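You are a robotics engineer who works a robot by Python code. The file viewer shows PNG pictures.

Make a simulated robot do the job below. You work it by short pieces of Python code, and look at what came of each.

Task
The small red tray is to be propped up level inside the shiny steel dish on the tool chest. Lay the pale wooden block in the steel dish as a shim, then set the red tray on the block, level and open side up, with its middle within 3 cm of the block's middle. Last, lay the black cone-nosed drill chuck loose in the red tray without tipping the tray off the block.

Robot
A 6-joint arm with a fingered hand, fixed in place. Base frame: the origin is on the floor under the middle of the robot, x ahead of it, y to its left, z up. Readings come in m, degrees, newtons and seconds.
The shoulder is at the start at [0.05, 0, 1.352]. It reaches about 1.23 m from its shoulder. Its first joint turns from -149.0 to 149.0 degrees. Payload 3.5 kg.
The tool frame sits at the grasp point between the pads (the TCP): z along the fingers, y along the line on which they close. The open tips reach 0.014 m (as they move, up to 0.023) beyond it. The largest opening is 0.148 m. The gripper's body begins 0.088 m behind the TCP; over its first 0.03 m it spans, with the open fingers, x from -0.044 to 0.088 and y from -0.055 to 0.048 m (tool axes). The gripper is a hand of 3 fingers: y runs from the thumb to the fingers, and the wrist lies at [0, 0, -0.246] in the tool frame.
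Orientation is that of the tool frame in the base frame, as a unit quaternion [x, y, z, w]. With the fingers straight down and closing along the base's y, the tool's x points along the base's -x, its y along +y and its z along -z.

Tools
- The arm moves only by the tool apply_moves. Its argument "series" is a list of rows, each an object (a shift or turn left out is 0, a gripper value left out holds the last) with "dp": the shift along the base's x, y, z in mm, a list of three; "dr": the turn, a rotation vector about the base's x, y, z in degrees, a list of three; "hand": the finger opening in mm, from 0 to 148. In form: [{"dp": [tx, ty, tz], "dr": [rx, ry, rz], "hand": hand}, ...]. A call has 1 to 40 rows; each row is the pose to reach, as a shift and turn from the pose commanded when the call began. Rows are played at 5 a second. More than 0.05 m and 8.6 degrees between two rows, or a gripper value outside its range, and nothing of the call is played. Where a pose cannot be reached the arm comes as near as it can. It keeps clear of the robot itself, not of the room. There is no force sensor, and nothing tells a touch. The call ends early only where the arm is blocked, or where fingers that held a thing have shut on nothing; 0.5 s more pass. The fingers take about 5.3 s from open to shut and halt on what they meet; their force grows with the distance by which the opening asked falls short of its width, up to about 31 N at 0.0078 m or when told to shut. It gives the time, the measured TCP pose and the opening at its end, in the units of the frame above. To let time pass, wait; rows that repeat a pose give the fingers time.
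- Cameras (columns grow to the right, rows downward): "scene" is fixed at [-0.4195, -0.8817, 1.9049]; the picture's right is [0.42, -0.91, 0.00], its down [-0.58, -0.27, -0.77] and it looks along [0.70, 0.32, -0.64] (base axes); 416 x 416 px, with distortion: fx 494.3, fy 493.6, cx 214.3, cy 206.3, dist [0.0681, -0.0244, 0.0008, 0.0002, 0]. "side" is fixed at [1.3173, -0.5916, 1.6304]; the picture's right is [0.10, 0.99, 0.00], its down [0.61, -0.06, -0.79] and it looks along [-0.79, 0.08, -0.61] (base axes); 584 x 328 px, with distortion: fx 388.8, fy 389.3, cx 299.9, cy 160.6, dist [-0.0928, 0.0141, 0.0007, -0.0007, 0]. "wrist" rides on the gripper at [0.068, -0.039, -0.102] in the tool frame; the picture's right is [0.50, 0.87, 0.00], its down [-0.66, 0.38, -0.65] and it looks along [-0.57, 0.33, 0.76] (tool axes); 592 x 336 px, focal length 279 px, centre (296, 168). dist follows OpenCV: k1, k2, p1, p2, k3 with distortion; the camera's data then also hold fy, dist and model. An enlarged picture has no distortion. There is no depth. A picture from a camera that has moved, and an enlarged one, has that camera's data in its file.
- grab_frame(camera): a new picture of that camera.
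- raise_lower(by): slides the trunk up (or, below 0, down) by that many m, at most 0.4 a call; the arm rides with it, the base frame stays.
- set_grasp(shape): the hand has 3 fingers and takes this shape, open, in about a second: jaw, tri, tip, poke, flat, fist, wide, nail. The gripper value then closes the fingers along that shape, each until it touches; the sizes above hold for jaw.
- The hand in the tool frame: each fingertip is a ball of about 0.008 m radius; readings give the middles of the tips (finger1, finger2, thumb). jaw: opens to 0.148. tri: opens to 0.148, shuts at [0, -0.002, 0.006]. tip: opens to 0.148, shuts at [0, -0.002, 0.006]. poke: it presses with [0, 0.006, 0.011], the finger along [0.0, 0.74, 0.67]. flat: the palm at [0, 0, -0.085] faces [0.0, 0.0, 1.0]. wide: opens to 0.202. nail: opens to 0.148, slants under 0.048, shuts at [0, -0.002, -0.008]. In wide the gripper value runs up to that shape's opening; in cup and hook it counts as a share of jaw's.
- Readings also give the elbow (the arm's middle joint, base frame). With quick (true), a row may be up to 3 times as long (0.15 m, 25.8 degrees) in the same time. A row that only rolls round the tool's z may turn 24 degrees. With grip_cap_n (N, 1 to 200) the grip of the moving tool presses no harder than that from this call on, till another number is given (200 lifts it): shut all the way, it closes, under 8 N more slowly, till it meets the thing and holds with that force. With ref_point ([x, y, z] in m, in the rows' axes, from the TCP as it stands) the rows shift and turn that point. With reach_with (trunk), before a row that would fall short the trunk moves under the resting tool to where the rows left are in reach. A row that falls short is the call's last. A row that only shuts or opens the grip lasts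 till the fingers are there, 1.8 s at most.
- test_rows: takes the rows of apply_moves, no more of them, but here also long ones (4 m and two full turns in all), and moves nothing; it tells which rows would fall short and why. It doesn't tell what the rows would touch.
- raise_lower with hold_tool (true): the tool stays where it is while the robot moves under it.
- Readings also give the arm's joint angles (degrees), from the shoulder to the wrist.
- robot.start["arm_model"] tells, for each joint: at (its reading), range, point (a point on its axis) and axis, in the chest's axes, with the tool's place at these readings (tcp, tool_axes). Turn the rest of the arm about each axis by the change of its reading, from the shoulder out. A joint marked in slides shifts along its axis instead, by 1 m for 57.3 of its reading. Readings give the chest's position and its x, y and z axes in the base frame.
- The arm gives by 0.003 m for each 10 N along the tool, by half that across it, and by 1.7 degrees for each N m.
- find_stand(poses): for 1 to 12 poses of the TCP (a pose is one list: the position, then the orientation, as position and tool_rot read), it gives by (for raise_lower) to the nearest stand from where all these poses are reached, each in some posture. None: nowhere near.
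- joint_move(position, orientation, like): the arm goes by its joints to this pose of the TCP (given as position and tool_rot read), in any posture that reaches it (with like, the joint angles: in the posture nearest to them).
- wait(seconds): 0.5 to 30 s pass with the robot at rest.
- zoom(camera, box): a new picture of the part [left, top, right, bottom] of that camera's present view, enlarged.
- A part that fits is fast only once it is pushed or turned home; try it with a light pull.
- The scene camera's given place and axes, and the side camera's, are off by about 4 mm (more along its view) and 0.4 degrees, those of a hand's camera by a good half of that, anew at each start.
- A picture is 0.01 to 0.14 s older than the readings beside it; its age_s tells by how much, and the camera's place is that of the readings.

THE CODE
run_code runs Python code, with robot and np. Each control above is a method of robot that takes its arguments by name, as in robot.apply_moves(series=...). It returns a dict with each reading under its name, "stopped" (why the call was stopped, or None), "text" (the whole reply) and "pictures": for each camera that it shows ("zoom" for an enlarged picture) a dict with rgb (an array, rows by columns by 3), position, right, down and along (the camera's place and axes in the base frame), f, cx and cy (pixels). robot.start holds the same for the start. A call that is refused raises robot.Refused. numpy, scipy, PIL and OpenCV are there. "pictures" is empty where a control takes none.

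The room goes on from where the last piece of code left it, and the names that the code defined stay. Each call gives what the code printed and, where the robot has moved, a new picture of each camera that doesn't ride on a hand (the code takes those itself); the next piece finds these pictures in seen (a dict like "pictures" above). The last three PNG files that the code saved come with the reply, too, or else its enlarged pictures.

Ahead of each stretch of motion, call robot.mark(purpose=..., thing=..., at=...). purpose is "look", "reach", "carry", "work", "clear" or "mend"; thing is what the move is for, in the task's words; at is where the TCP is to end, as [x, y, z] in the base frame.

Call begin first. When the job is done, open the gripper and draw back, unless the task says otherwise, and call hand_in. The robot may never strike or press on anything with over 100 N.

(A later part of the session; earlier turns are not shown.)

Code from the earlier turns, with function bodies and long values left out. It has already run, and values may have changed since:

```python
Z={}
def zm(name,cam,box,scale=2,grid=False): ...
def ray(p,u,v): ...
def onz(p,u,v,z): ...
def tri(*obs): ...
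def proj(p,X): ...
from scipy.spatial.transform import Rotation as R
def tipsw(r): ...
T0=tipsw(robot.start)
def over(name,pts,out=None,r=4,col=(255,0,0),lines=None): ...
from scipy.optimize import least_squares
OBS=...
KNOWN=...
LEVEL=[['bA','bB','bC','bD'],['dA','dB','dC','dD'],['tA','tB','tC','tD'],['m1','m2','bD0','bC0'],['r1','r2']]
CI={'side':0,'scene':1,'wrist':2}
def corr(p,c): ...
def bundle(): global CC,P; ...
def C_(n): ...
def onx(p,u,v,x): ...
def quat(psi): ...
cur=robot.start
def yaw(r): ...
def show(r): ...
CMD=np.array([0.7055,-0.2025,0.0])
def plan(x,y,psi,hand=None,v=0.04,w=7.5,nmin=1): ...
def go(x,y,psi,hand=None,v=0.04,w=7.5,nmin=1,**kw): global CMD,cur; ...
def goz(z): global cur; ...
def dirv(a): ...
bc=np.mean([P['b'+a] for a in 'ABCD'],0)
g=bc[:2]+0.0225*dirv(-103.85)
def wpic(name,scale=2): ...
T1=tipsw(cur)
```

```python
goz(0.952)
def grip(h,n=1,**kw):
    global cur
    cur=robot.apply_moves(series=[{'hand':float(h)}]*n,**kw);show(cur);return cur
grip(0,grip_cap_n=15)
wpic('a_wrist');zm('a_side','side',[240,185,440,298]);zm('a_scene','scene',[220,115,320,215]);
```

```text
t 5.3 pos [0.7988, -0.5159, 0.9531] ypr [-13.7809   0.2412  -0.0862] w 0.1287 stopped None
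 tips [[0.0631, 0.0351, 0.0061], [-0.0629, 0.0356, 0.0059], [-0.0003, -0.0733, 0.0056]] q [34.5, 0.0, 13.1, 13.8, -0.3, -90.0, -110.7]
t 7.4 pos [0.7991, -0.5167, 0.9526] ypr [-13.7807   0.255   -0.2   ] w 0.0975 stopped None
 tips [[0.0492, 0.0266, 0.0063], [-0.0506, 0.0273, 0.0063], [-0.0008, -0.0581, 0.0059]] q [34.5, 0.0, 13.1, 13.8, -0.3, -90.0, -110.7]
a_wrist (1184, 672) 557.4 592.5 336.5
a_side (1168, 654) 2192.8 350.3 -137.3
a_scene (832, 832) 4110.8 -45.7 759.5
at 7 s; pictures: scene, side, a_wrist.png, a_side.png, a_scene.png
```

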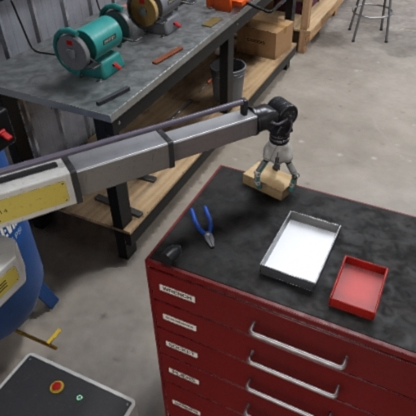

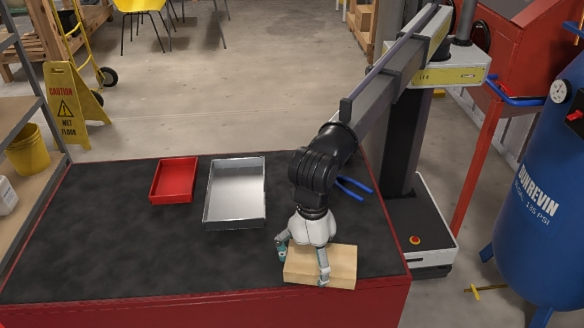

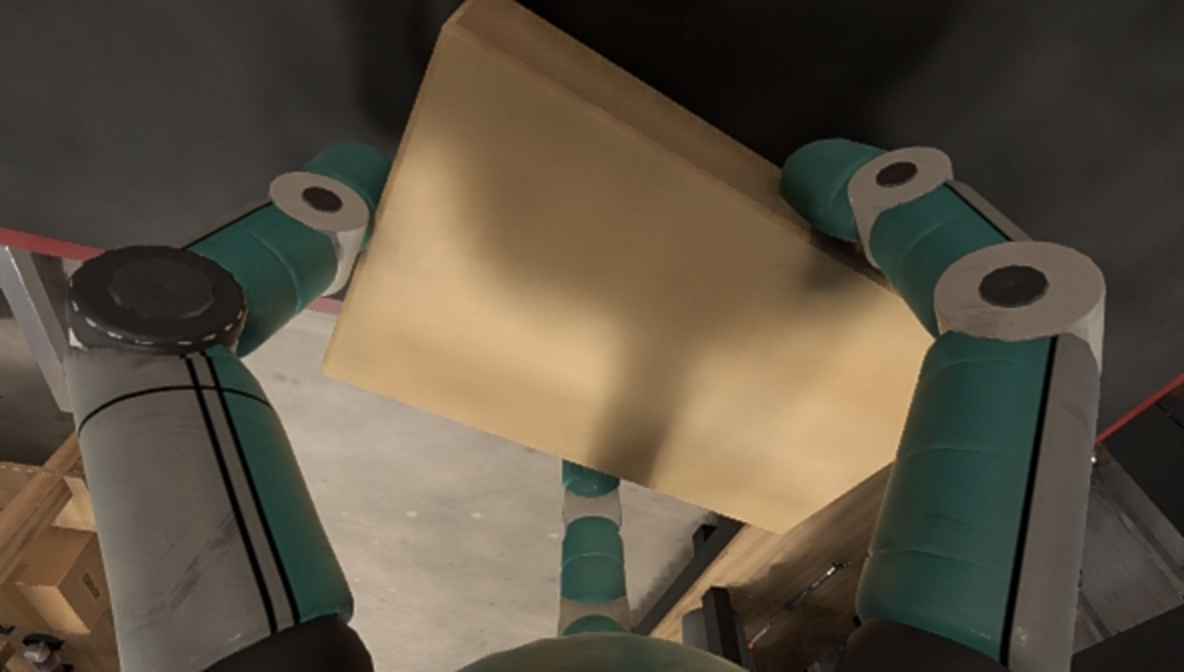

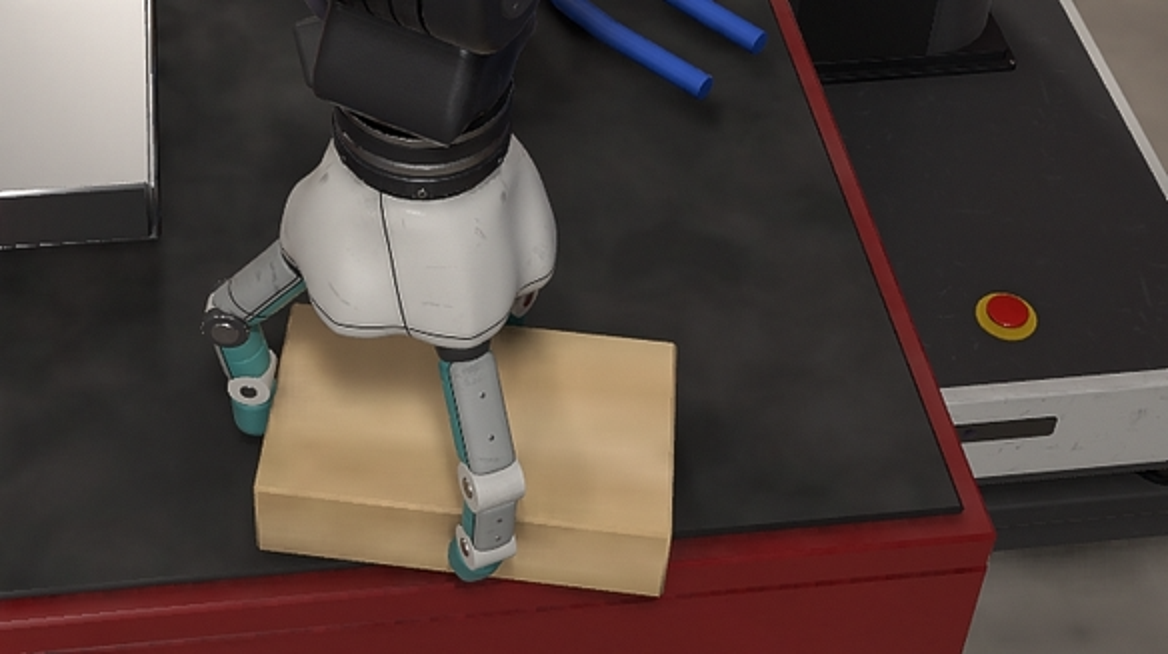

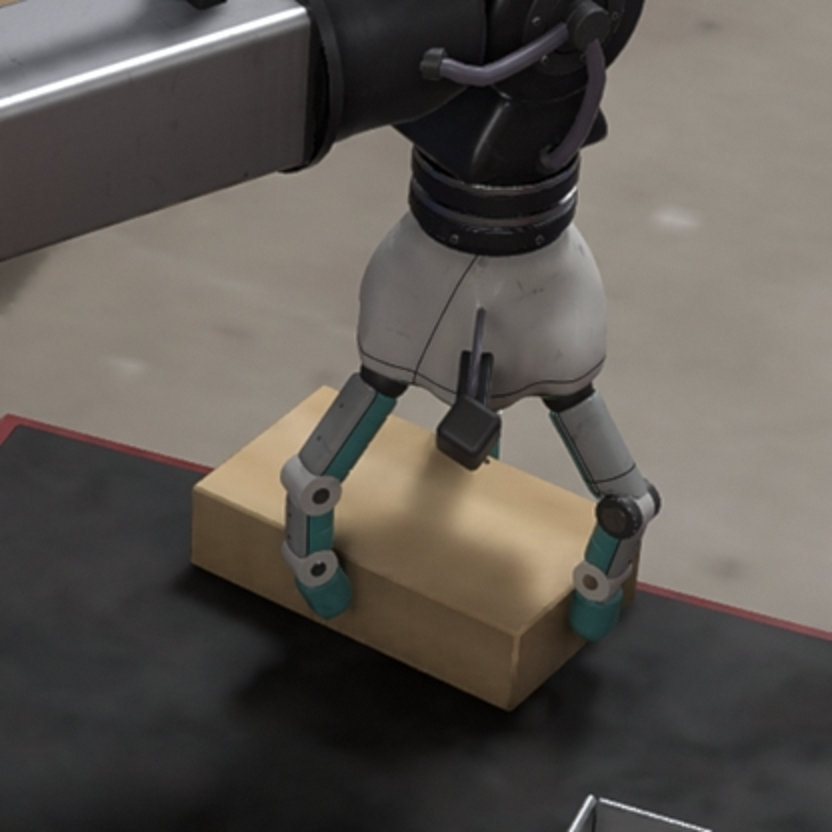

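```python
Z['g_wrist']=Z['a_wrist'];G0=cur
dc=np.mean([P['d'+a] for a in 'ABCD'],0)
robot.mark(purpose='carry',thing='pale wooden block',at=[0.528,-0.680,0.957])
goz(1.025)
wpic('a_wrist');zm('a_side','side',[250,180,410,270]);zm('a_scene','scene',[225,110,315,200]);
```

```text
t 8.8 pos [0.7999, -0.5158, 1.0255] ypr [-13.7813   0.0862   0.2412] w 0.0969 stopped None
 tips [[0.0486, 0.0272, 0.005], [-0.0498, 0.0278, 0.0063], [0.0, -0.0568, 0.0062]] q [34.6, 0.0, 13.1, 13.9, 0.2, -90.1, -110.8]
a_wrist (1184, 672) 557.4 592.5 336.5
a_side (1168, 654) 2781.8 364.3 -138.1
a_scene (832, 832) 4574.2 -98.1 890.5
at 9 s; pictures: scene, side, a_wrist.png, a_side.png, a_scene.png
```

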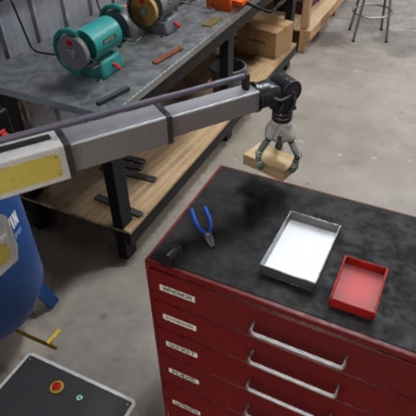

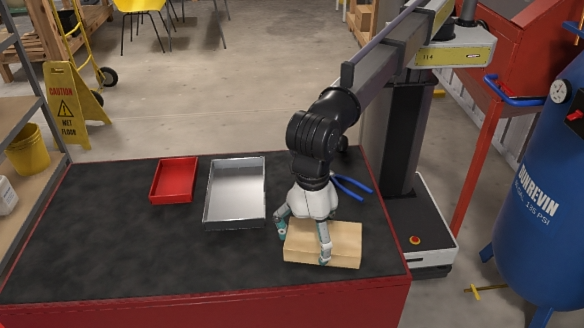

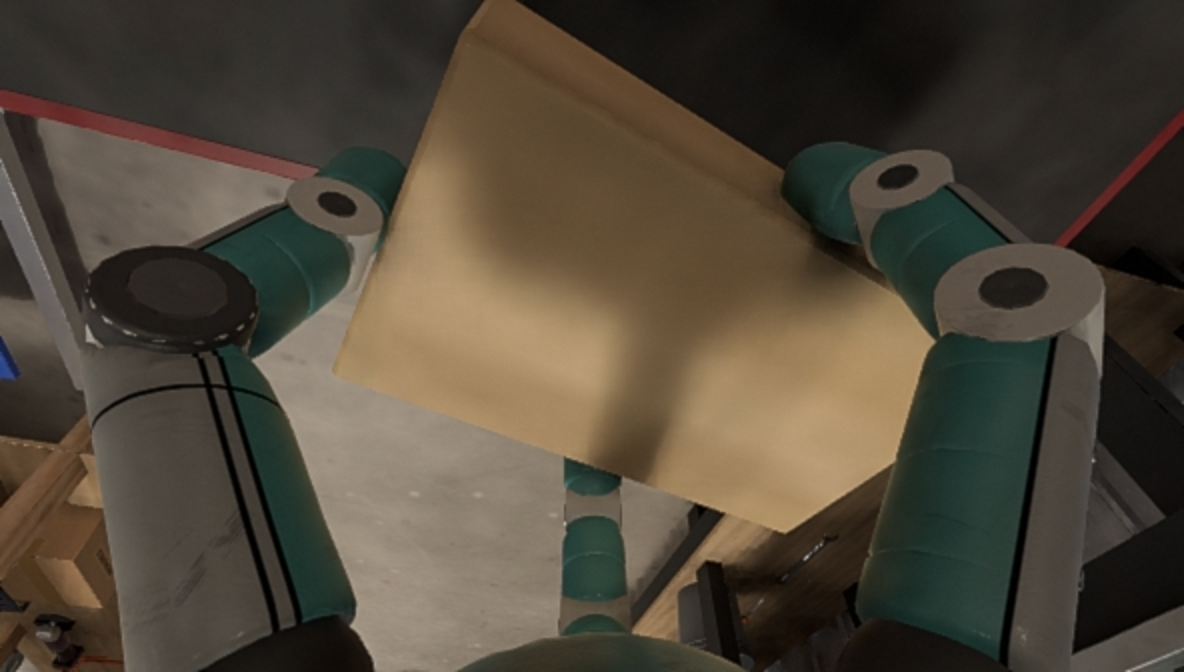

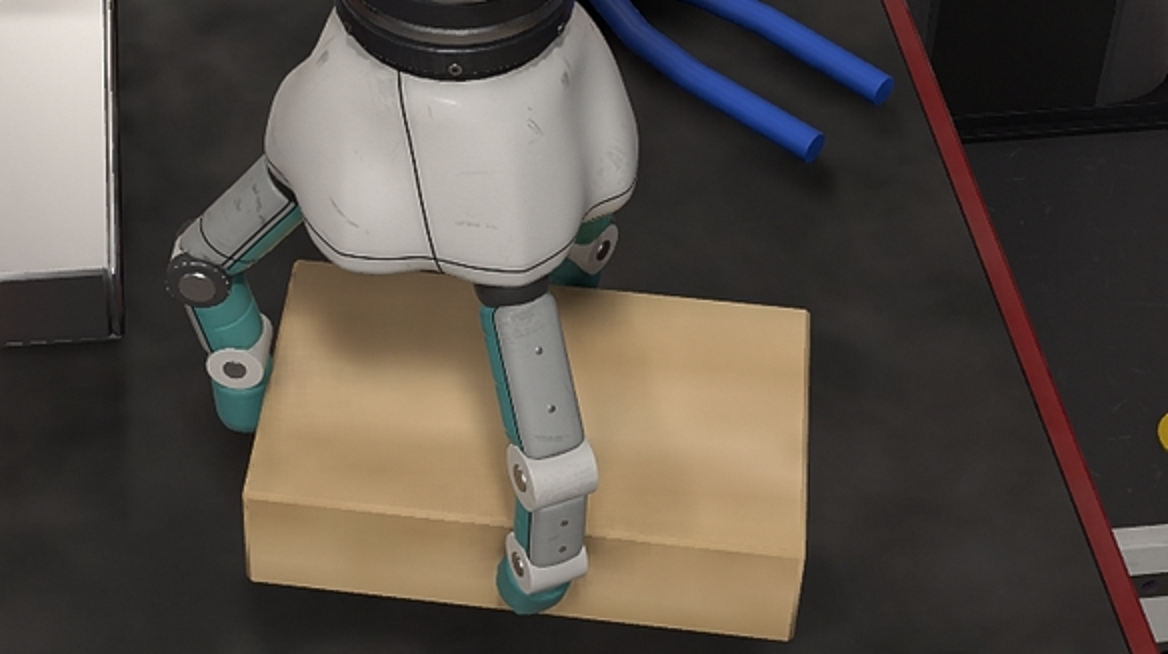

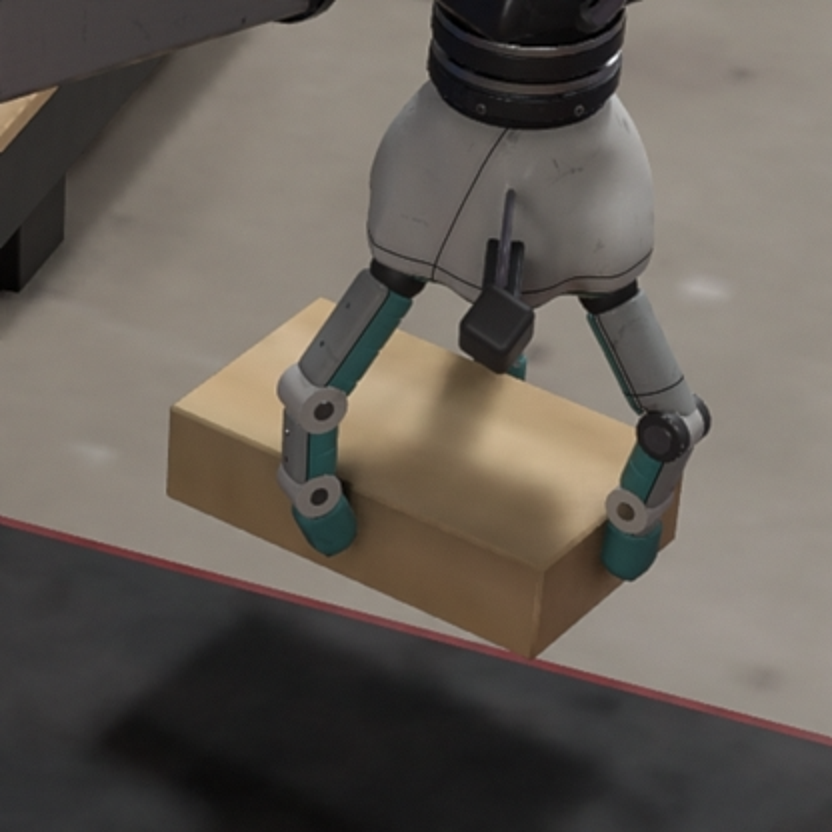

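```python
Bq=[tri((C_('a_side'),809,310),(C_('a_scene'),171,406)),tri((C_('a_side'),805,558),(C_('a_scene'),321,297))]
print(Bq)
g=dc[:2]+0.0245*dirv(179.1)
go(g[0],g[1],-90.9)
wpic('a_wrist');zm('a_side','side',[140,120,340,233]);zm('a_scene','scene',[240,170,360,290]);
print(over(C_('a_wrist'),[P['d'+a] for a in 'ABCD'],'a_wrist.png',lines=[(0,1),(1,2),(2,3),(3,0)]))
```

```text
[(array([ 0.7813, -0.4098,  1.0336]), [0.0001, 0.0001]), (array([ 0.8667, -0.4307,  1.0328]), [0.0, 0.0])]
t 12.6 pos [0.5266, -0.6779, 1.026] ypr [-90.9725   0.1621   0.0014] w 0.0977 stopped None
 tips [[0.0492, 0.0291, 0.0055], [-0.0499, 0.0302, 0.0058], [0.0001, -0.054, 0.0058]] q [54.9, 0.0, 10.8, 11.5, -0.2, -90.0, -54.0]
a_wrist (1184, 672) 557.4 592.5 336.5
a_side (1168, 654) 2216.4 933.5 235.5
a_scene (832, 832) 3427.6 -174.9 252.5
[[ 256.6209  239.0406]
 [ 367.3808 -294.322 ]
 [1057.6969  218.6268]
 [ 769.1441  449.8   ]]
at 13 s; pictures: scene, side, a_side.png, a_scene.png, a_wrist.png
```

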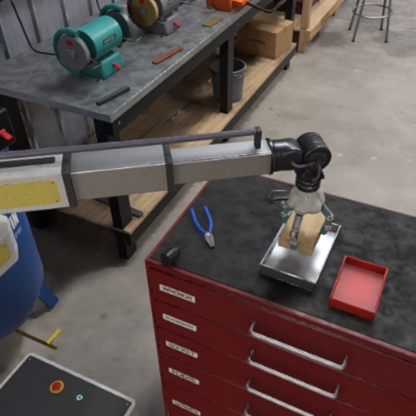

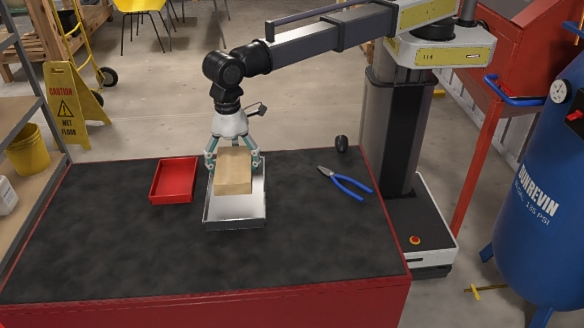

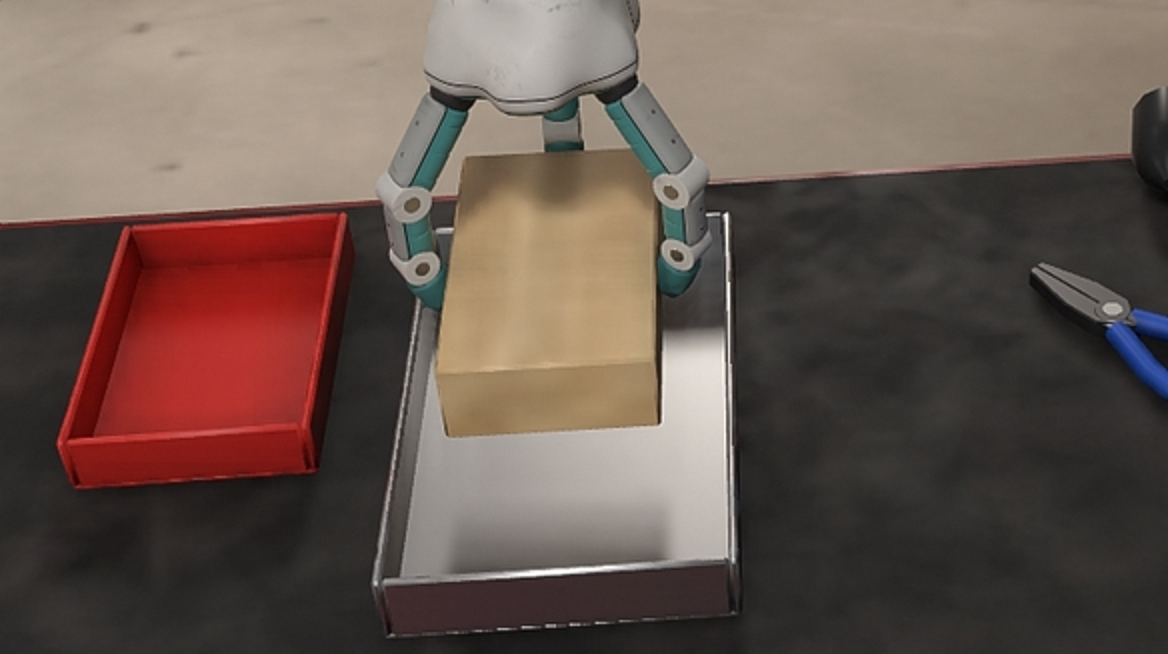

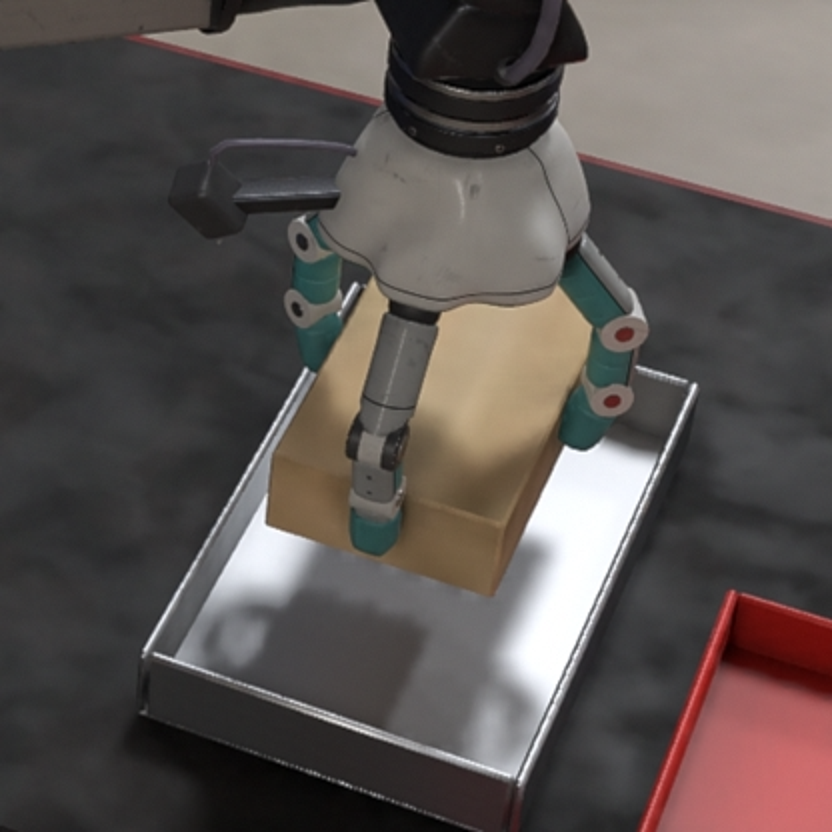

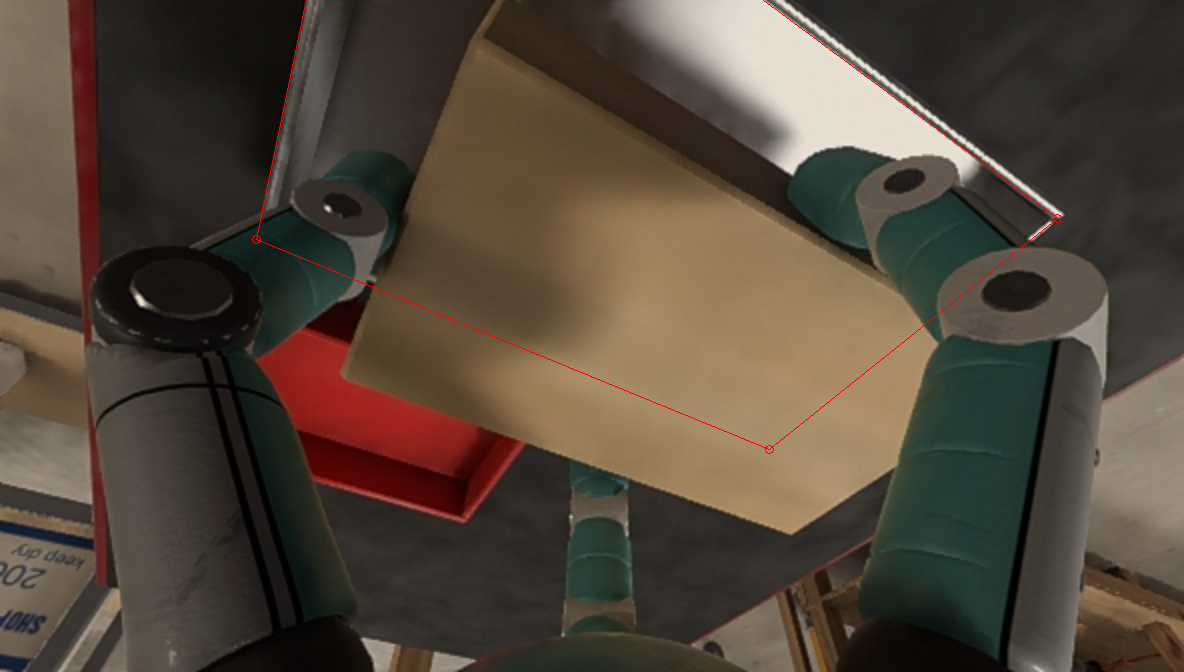

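```python
S=C_('a_side');Sc=C_('a_scene');W=C_('a_wrist')
print('knuckles',onz(S,389,258,1.043),onz(S,712,243,1.043))
print('tips outer',onz(S,410,290,1.024),onz(S,696,278,1.024))
print(tri((S,463,156),(Sc,503,524),(W,342,376)))
print(tri((S,437,373),(W,792,534)))
print(tri((Sc,273,453),(W,481,33)))
print(onz(S,657,361,1.0335),onz(S,437,373,1.0335),onz(S,463,156,1.0335))
# dish floor height from inner bottom corner
print('floor',onx(C_('d_side'),441,149,0.4355),onx(C_('d_scene'),338,168,0.667))
print('tray floor',onx(C_('t_side'),463,174,0.4105),onx(C_('t_scene'),285,168,0.559))
```

```text
knuckles [ 0.5624 -0.7468  1.043 ] [ 0.5666 -0.6107  1.043 ]
tips outer [ 0.5612 -0.7409  1.024 ] [ 0.566  -0.6188  1.024 ]
(array([ 0.4786, -0.721 ,  1.0325]), [0.0021, 0.0008, 0.0024])
(array([ 0.6265, -0.7227,  1.0314]), [0.0011, 0.0011])
(array([ 0.4813, -0.6322,  1.0307]), [0.0011, 0.0011])
[ 0.63   -0.635   1.0335] [ 0.628  -0.7233  1.0335] [ 0.4775 -0.7226  1.0335]
floor [ 0.4355 -0.7486  0.9288] [ 0.667  -0.6125  0.9284]
tray floor [ 0.4105 -0.8995  0.9293] [ 0.559  -0.8028  0.9287]
at 13 s; pictures: none, as the robot has not moved
```

```python
goz(0.9562)
wpic('a_wrist');zm('a_side','side',[160,148,310,238]);zm('a_scene','scene',[252,200,348,296]);
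```

```text
t 14.0 pos [0.5261, -0.6792, 0.9559] ypr [-90.9725  -0.3241  -0.0028] w 0.0972 stopped None
 tips [[0.0482, 0.0293, 0.0063], [-0.0493, 0.0307, 0.0056], [0.0001, -0.054, 0.0058]] q [55.0, 0.0, 10.8, 11.5, 0.3, -89.8, -54.1]
a_wrist (1184, 672) 557.4 592.5 336.5
a_side (1168, 654) 2790.0 1057.5 92.1
a_scene (832, 832) 4289.6 -324.1 54.9
at 14 s; pictures: scene, side, a_wrist.png, a_side.png, a_scene.png
```

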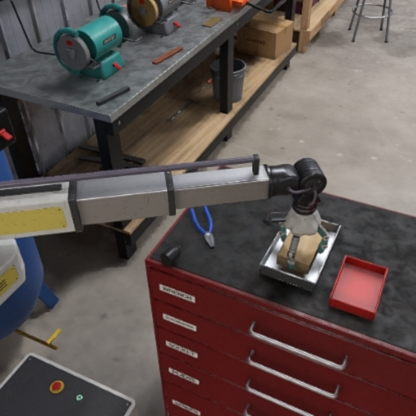

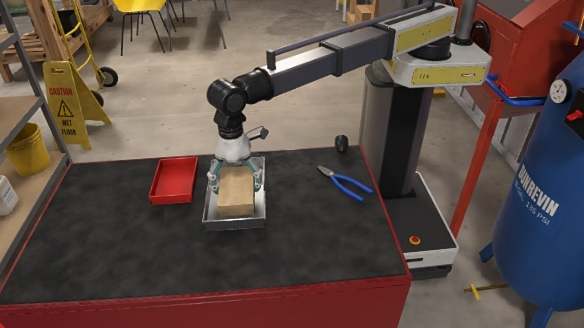

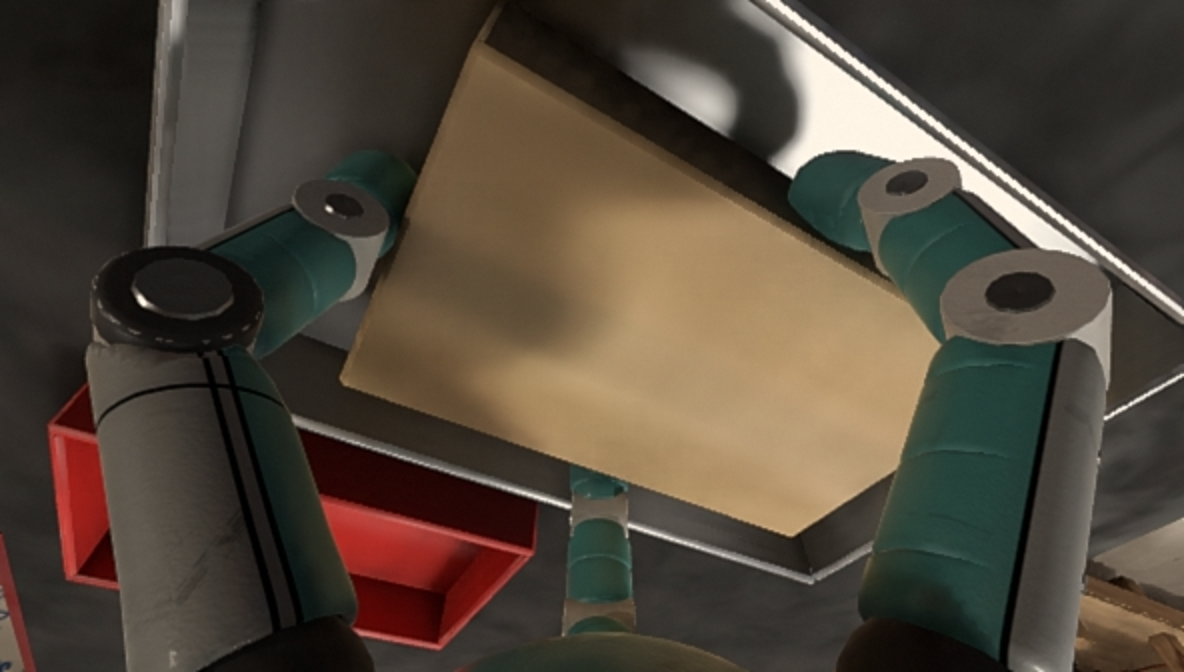

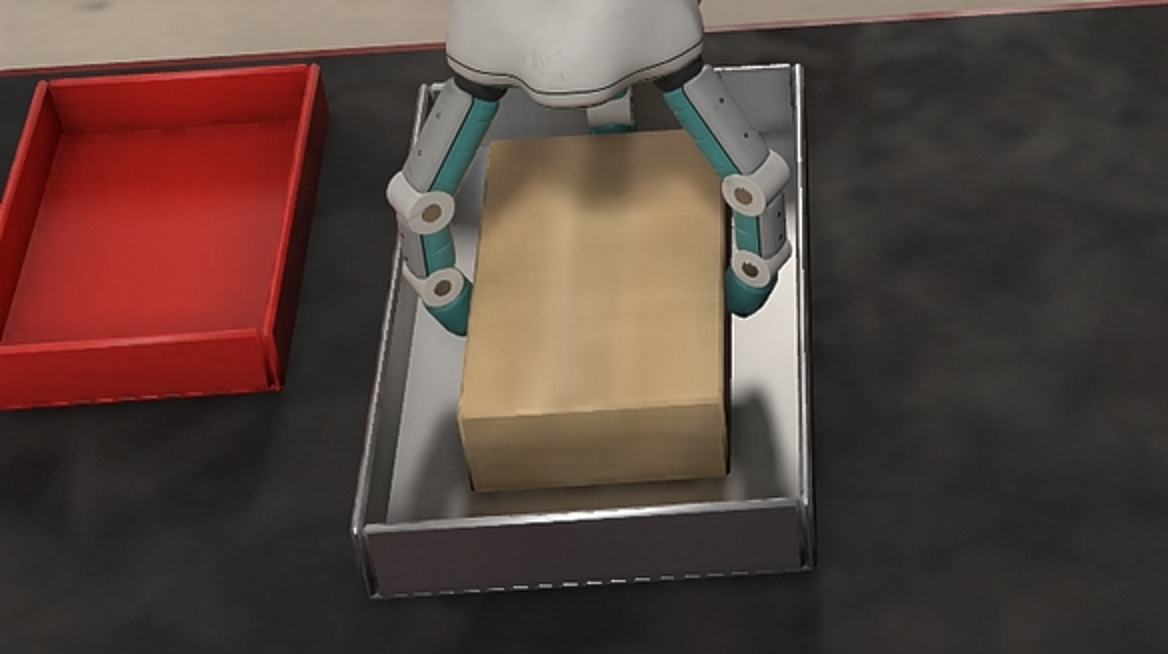

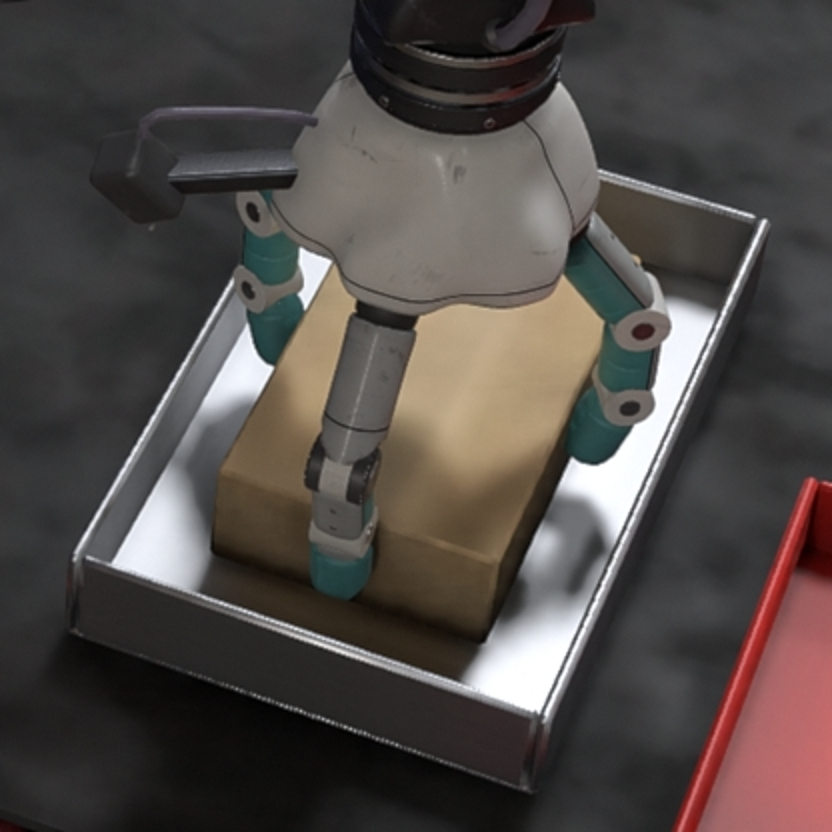

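```python
robot.mark(purpose='clear',thing='pale wooden block',at=[0.526,-0.679,1.005])
grip(112)
print(cur['text'][-300:])
assert cur['width']>0.107
goz(1.005)
tc=np.mean([P['t'+a] for a in 'ABCD'],0)
g=tc[:2]+0.0145*dirv(180)
robot.mark(purpose='reach',thing='small red tray',at=[float(g[0]),float(g[1]),0.946])
go(g[0],g[1],-89.9,hand=148,nmin=8)
wpic('a_wrist');zm('a_side','side',[120,130,310,237]);zm('a_scene','scene',[255,190,395,330]);
print(over(C_('a_wrist'),[P['t'+a] for a in 'ABCD'],'a_wrist.png',lines=[(0,1),(1,2),(2,3),(3,0)]))
T1=tipsw(cur);print(T1)
print(over(C_('a_side'),T1,'a_side.png'),over(C_('a_scene'),T1,'a_scene.png'))
```

```text
t 15.4 pos [0.5271, -0.679, 0.9552] ypr [-90.9725  -0.1621  -0.0014] w 0.1117 stopped None
 tips [[0.0549, 0.0322, 0.0061], [-0.0561, 0.0332, 0.0055], [0.0, -0.0642, 0.0059]] q [55.0, 0.0, 10.8, 11.5, 0.2, -89.9, -54.0]
 [55.0, 0.0, 10.8, 11.5, 0.2, -89.9, -54.0]
elbow: [0.4648, -0.5971, 1.203]
joints allow a turn about the tool's z of: [220.0, -110.0]
trunk travel left (down, up): [-0.716, 0.254]
chest position: [0.0001, -0.0003, 1.2012]
chest axes: [[1.0, 0.0001, 0.0], [-0.0001, 1.0, 0.0001], [0.0, -0.0001, 1.0]]
t 16.6 pos [0.5262, -0.6782, 1.0042] ypr [-90.9725  -0.1621  -0.0014] w 0.1119 stopped None
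 tips [[0.0549, 0.0322, 0.0061], [-0.055, 0.0321, 0.0059], [0.0, -0.0642, 0.0059]] q [55.0, 0.0, 10.8, 11.5, 0.2, -89.9, -54.0]
t 18.6 pos [0.4709, -0.8474, 1.0044] ypr [-90.       0.3242  -0.    ] w 0.1465 stopped None
 tips [[0.071, 0.0412, 0.0062], [-0.0707, 0.0406, 0.0063], [-0.0003, -0.0818, 0.0056]] q [63.6, 0.0, 14.2, 14.9, -0.1, -90.1, -63.6]
a_wrist (1184, 672) 557.4 592.5 336.5
a_side (1168, 654) 2330.0 1105.1 187.5
a_scene (832, 832) 2946.0 -238.1 97.7
[[338.7771 259.4159]
 [457.3284 -88.9752]
 [929.9599 221.8047]
 [718.1369 418.5983]]
[[ 0.5121 -0.7764  0.998 ]
 [ 0.5115 -0.9181  0.9979]
 [ 0.3891 -0.8477  0.9993]]
[[489.7434 225.4093]
 [151.637  246.8386]
 [362.5528  70.1317]] [[482.4982 379.116 ]
 [821.4353 484.0993]
 [581.878  636.7579]]
at 19 s; pictures: scene, side, a_wrist.png, a_side.png, a_scene.png
```

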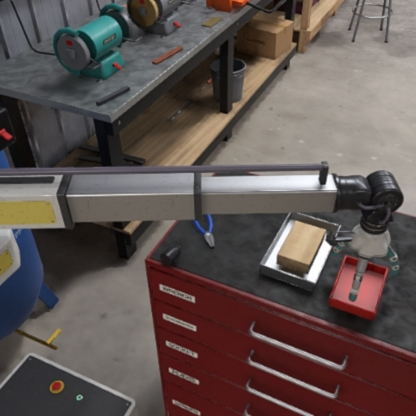

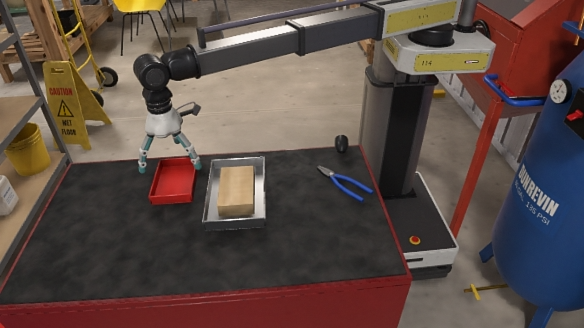

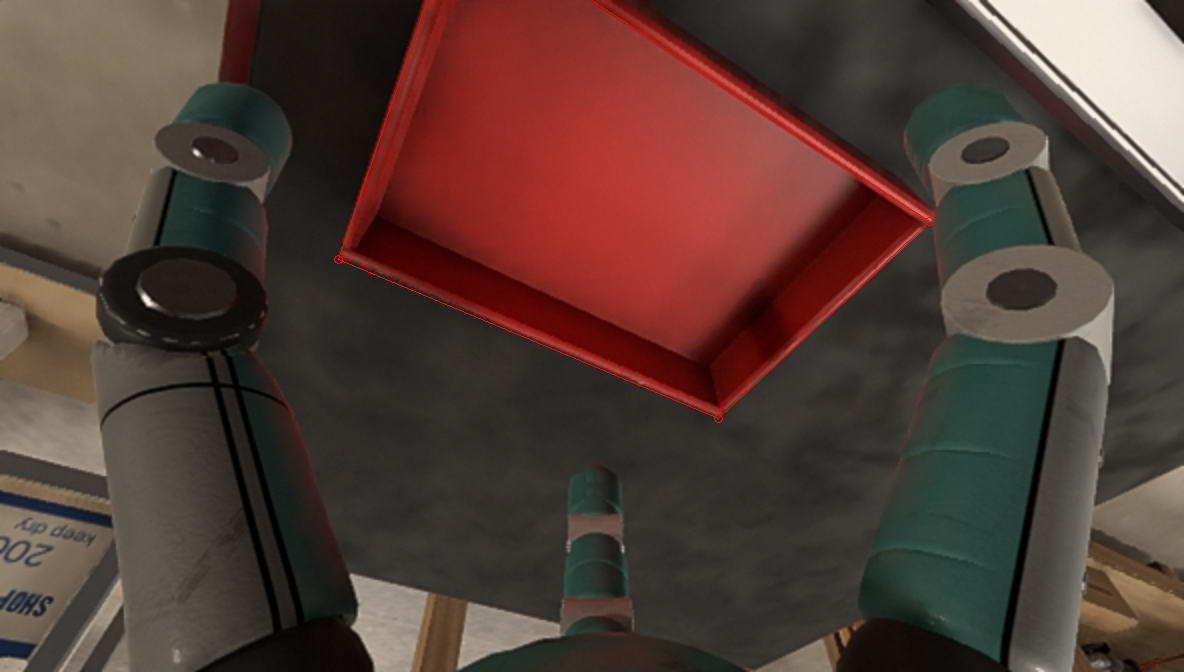

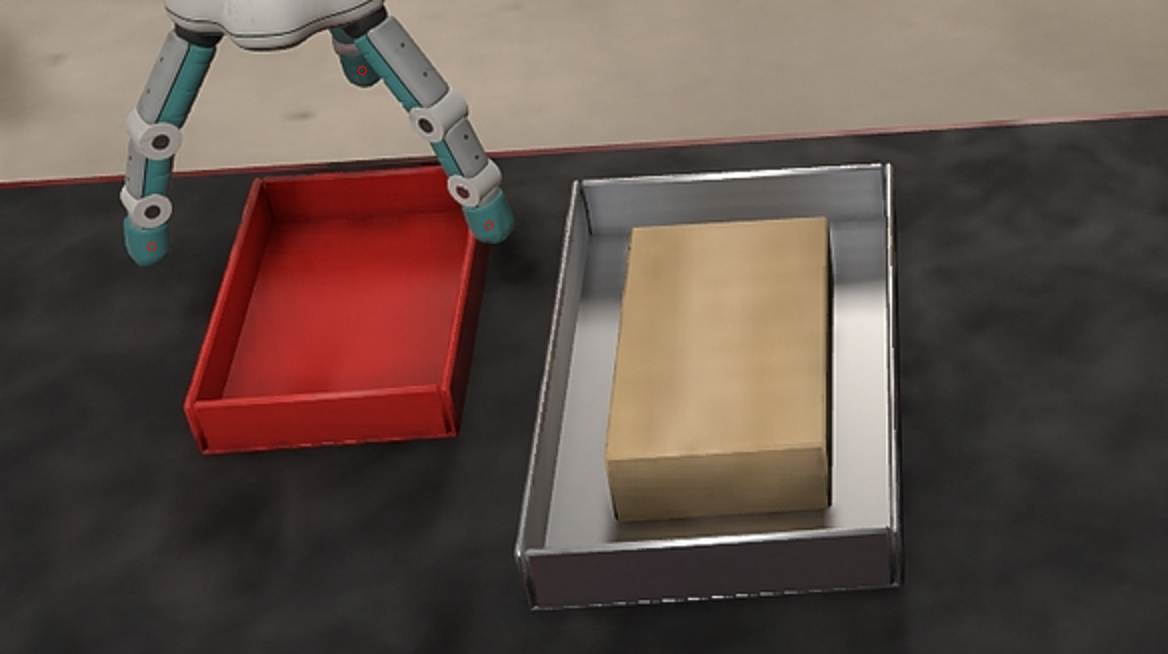

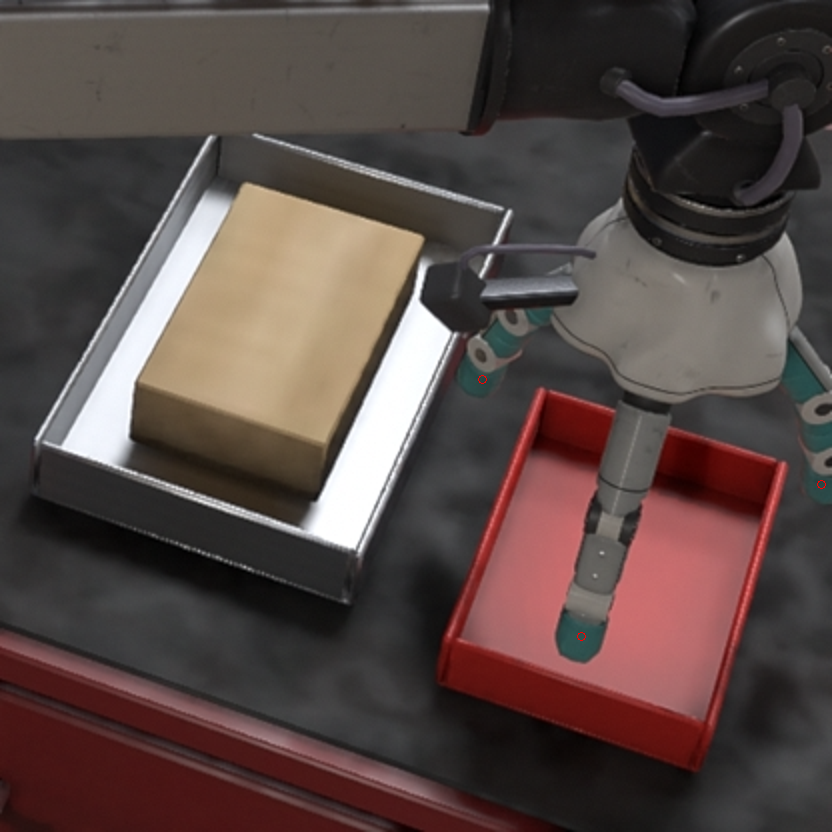

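```python
S=C_('a_side');Sc=C_('a_scene')
BN=np.array([tri((S,*s),(Sc,*c))[0] for s,c in [((632,227),(326,446)),((827,217),(136,382)),((825,447),(243,183)),((606,460),(425,235))]])
print(BN,BN.mean(0),[round(float(np.degrees(np.arctan2(*(BN[(i+1)%4]-BN[i])[1::-1]))),1) for i in range(4)])
goz(0.9455)
grip(0,grip_cap_n=10)
wpic('a_wrist');zm('a_side','side',[110,135,250,214]);zm('a_scene','scene',[310,225,410,325]);
```

```text
[[ 0.4777 -0.7219  0.9651]
 [ 0.4797 -0.6342  0.965 ]
 [ 0.6278 -0.6358  0.9636]
 [ 0.6273 -0.724   0.9647]] [ 0.5531 -0.679   0.9646] [88.7, -0.6, -90.3, 179.2]
t 19.9 pos [0.4697, -0.8492, 0.9459] ypr [-90.1621   0.3242   0.0005] w 0.1465 stopped None
 tips [[0.071, 0.0412, 0.0062], [-0.0707, 0.0406, 0.0063], [0.0002, -0.0842, 0.0051]] q [63.6, 0.0, 14.2, 14.9, -0.3, -90.2, -63.6]
t 21.6 pos [0.4707, -0.8488, 0.9467] ypr [-90.       0.1621  -0.    ] w 0.1301 stopped None
 tips [[0.0615, 0.036, 0.0066], [-0.0593, 0.0343, 0.0059], [0.0009, -0.0774, 0.0071]] q [63.6, 0.0, 14.2, 14.9, -0.2, -90.1, -63.6]
a_wrist (1184, 672) 557.4 592.5 336.5
a_side (1168, 654) 3145.4 1572.5 213.1
a_scene (832, 832) 4131.2 -790.5 -154.1
at 22 s; pictures: scene, side, a_wrist.png, a_side.png, a_scene.png
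```

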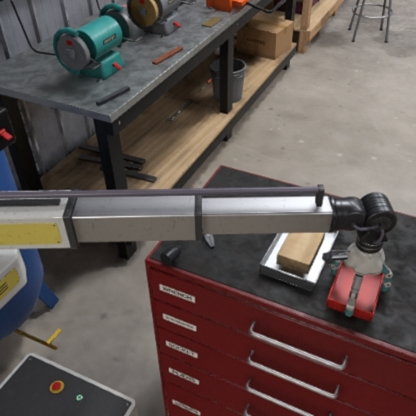

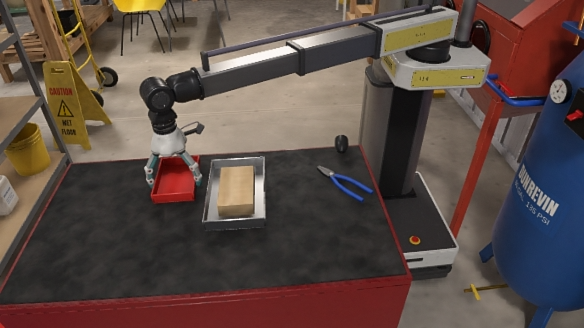

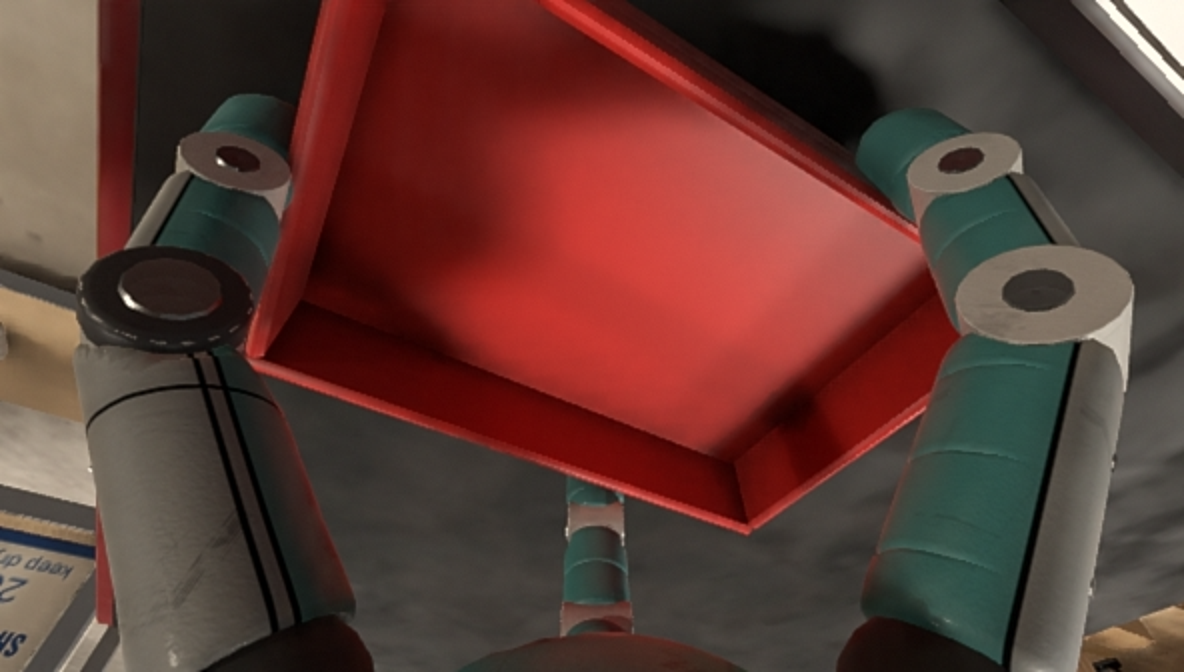

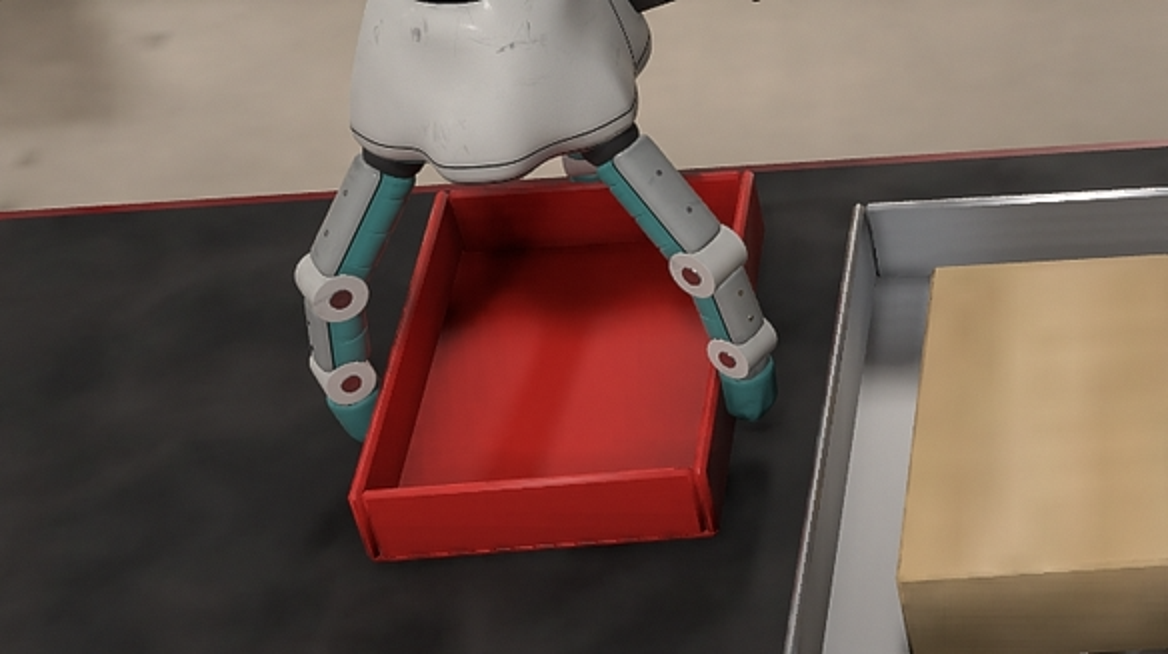

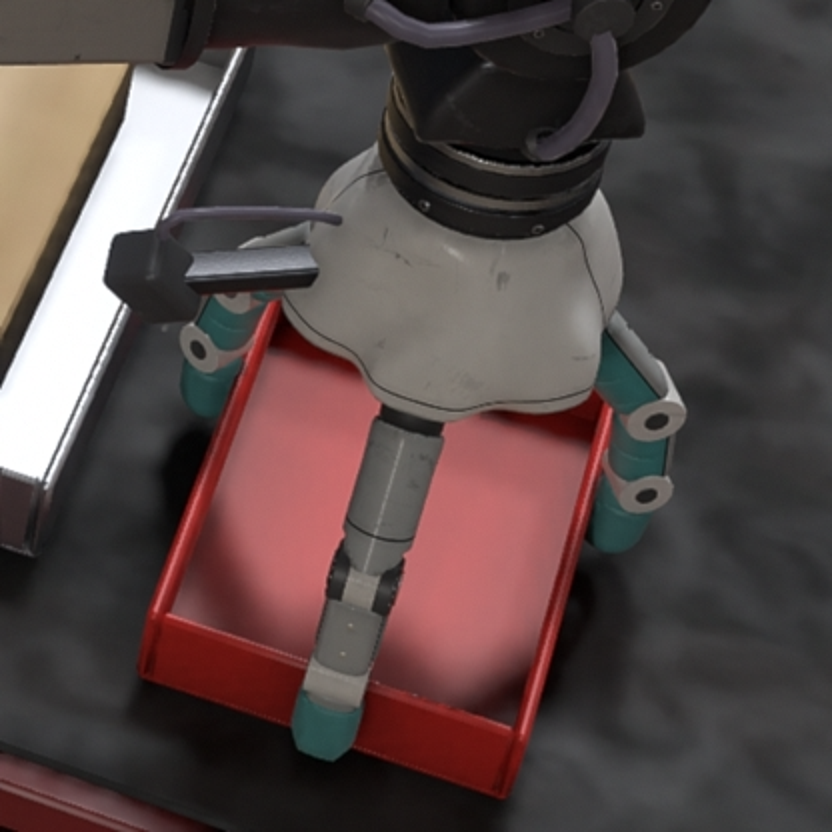

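```python
bn=BN.mean(0)
robot.mark(purpose='carry',thing='small red tray',at=[float(bn[0]-0.010),float(bn[1]),0.988])
goz(1.018)
wpic('a_wrist');zm('a_side','side',[100,120,240,199]);zm('a_scene','scene',[316,210,416,310]);
```

```text
t 22.9 pos [0.4707, -0.8489, 1.0175] ypr [-90.       0.1621  -0.    ] w 0.13 stopped None
 tips [[0.0615, 0.036, 0.0066], [-0.0593, 0.0343, 0.0059], [0.0, -0.0766, 0.0072]] q [63.6, 0.0, 14.2, 14.9, -0.2, -90.1, -63.6]
a_wrist (1184, 672) 557.4 592.5 336.5
a_side (1168, 654) 3132.0 1651.5 337.5
a_scene (832, 832) 4127.6 -839.3 -29.7
at 23 s; pictures: scene, side, a_wrist.png, a_side.png, a_scene.png
```

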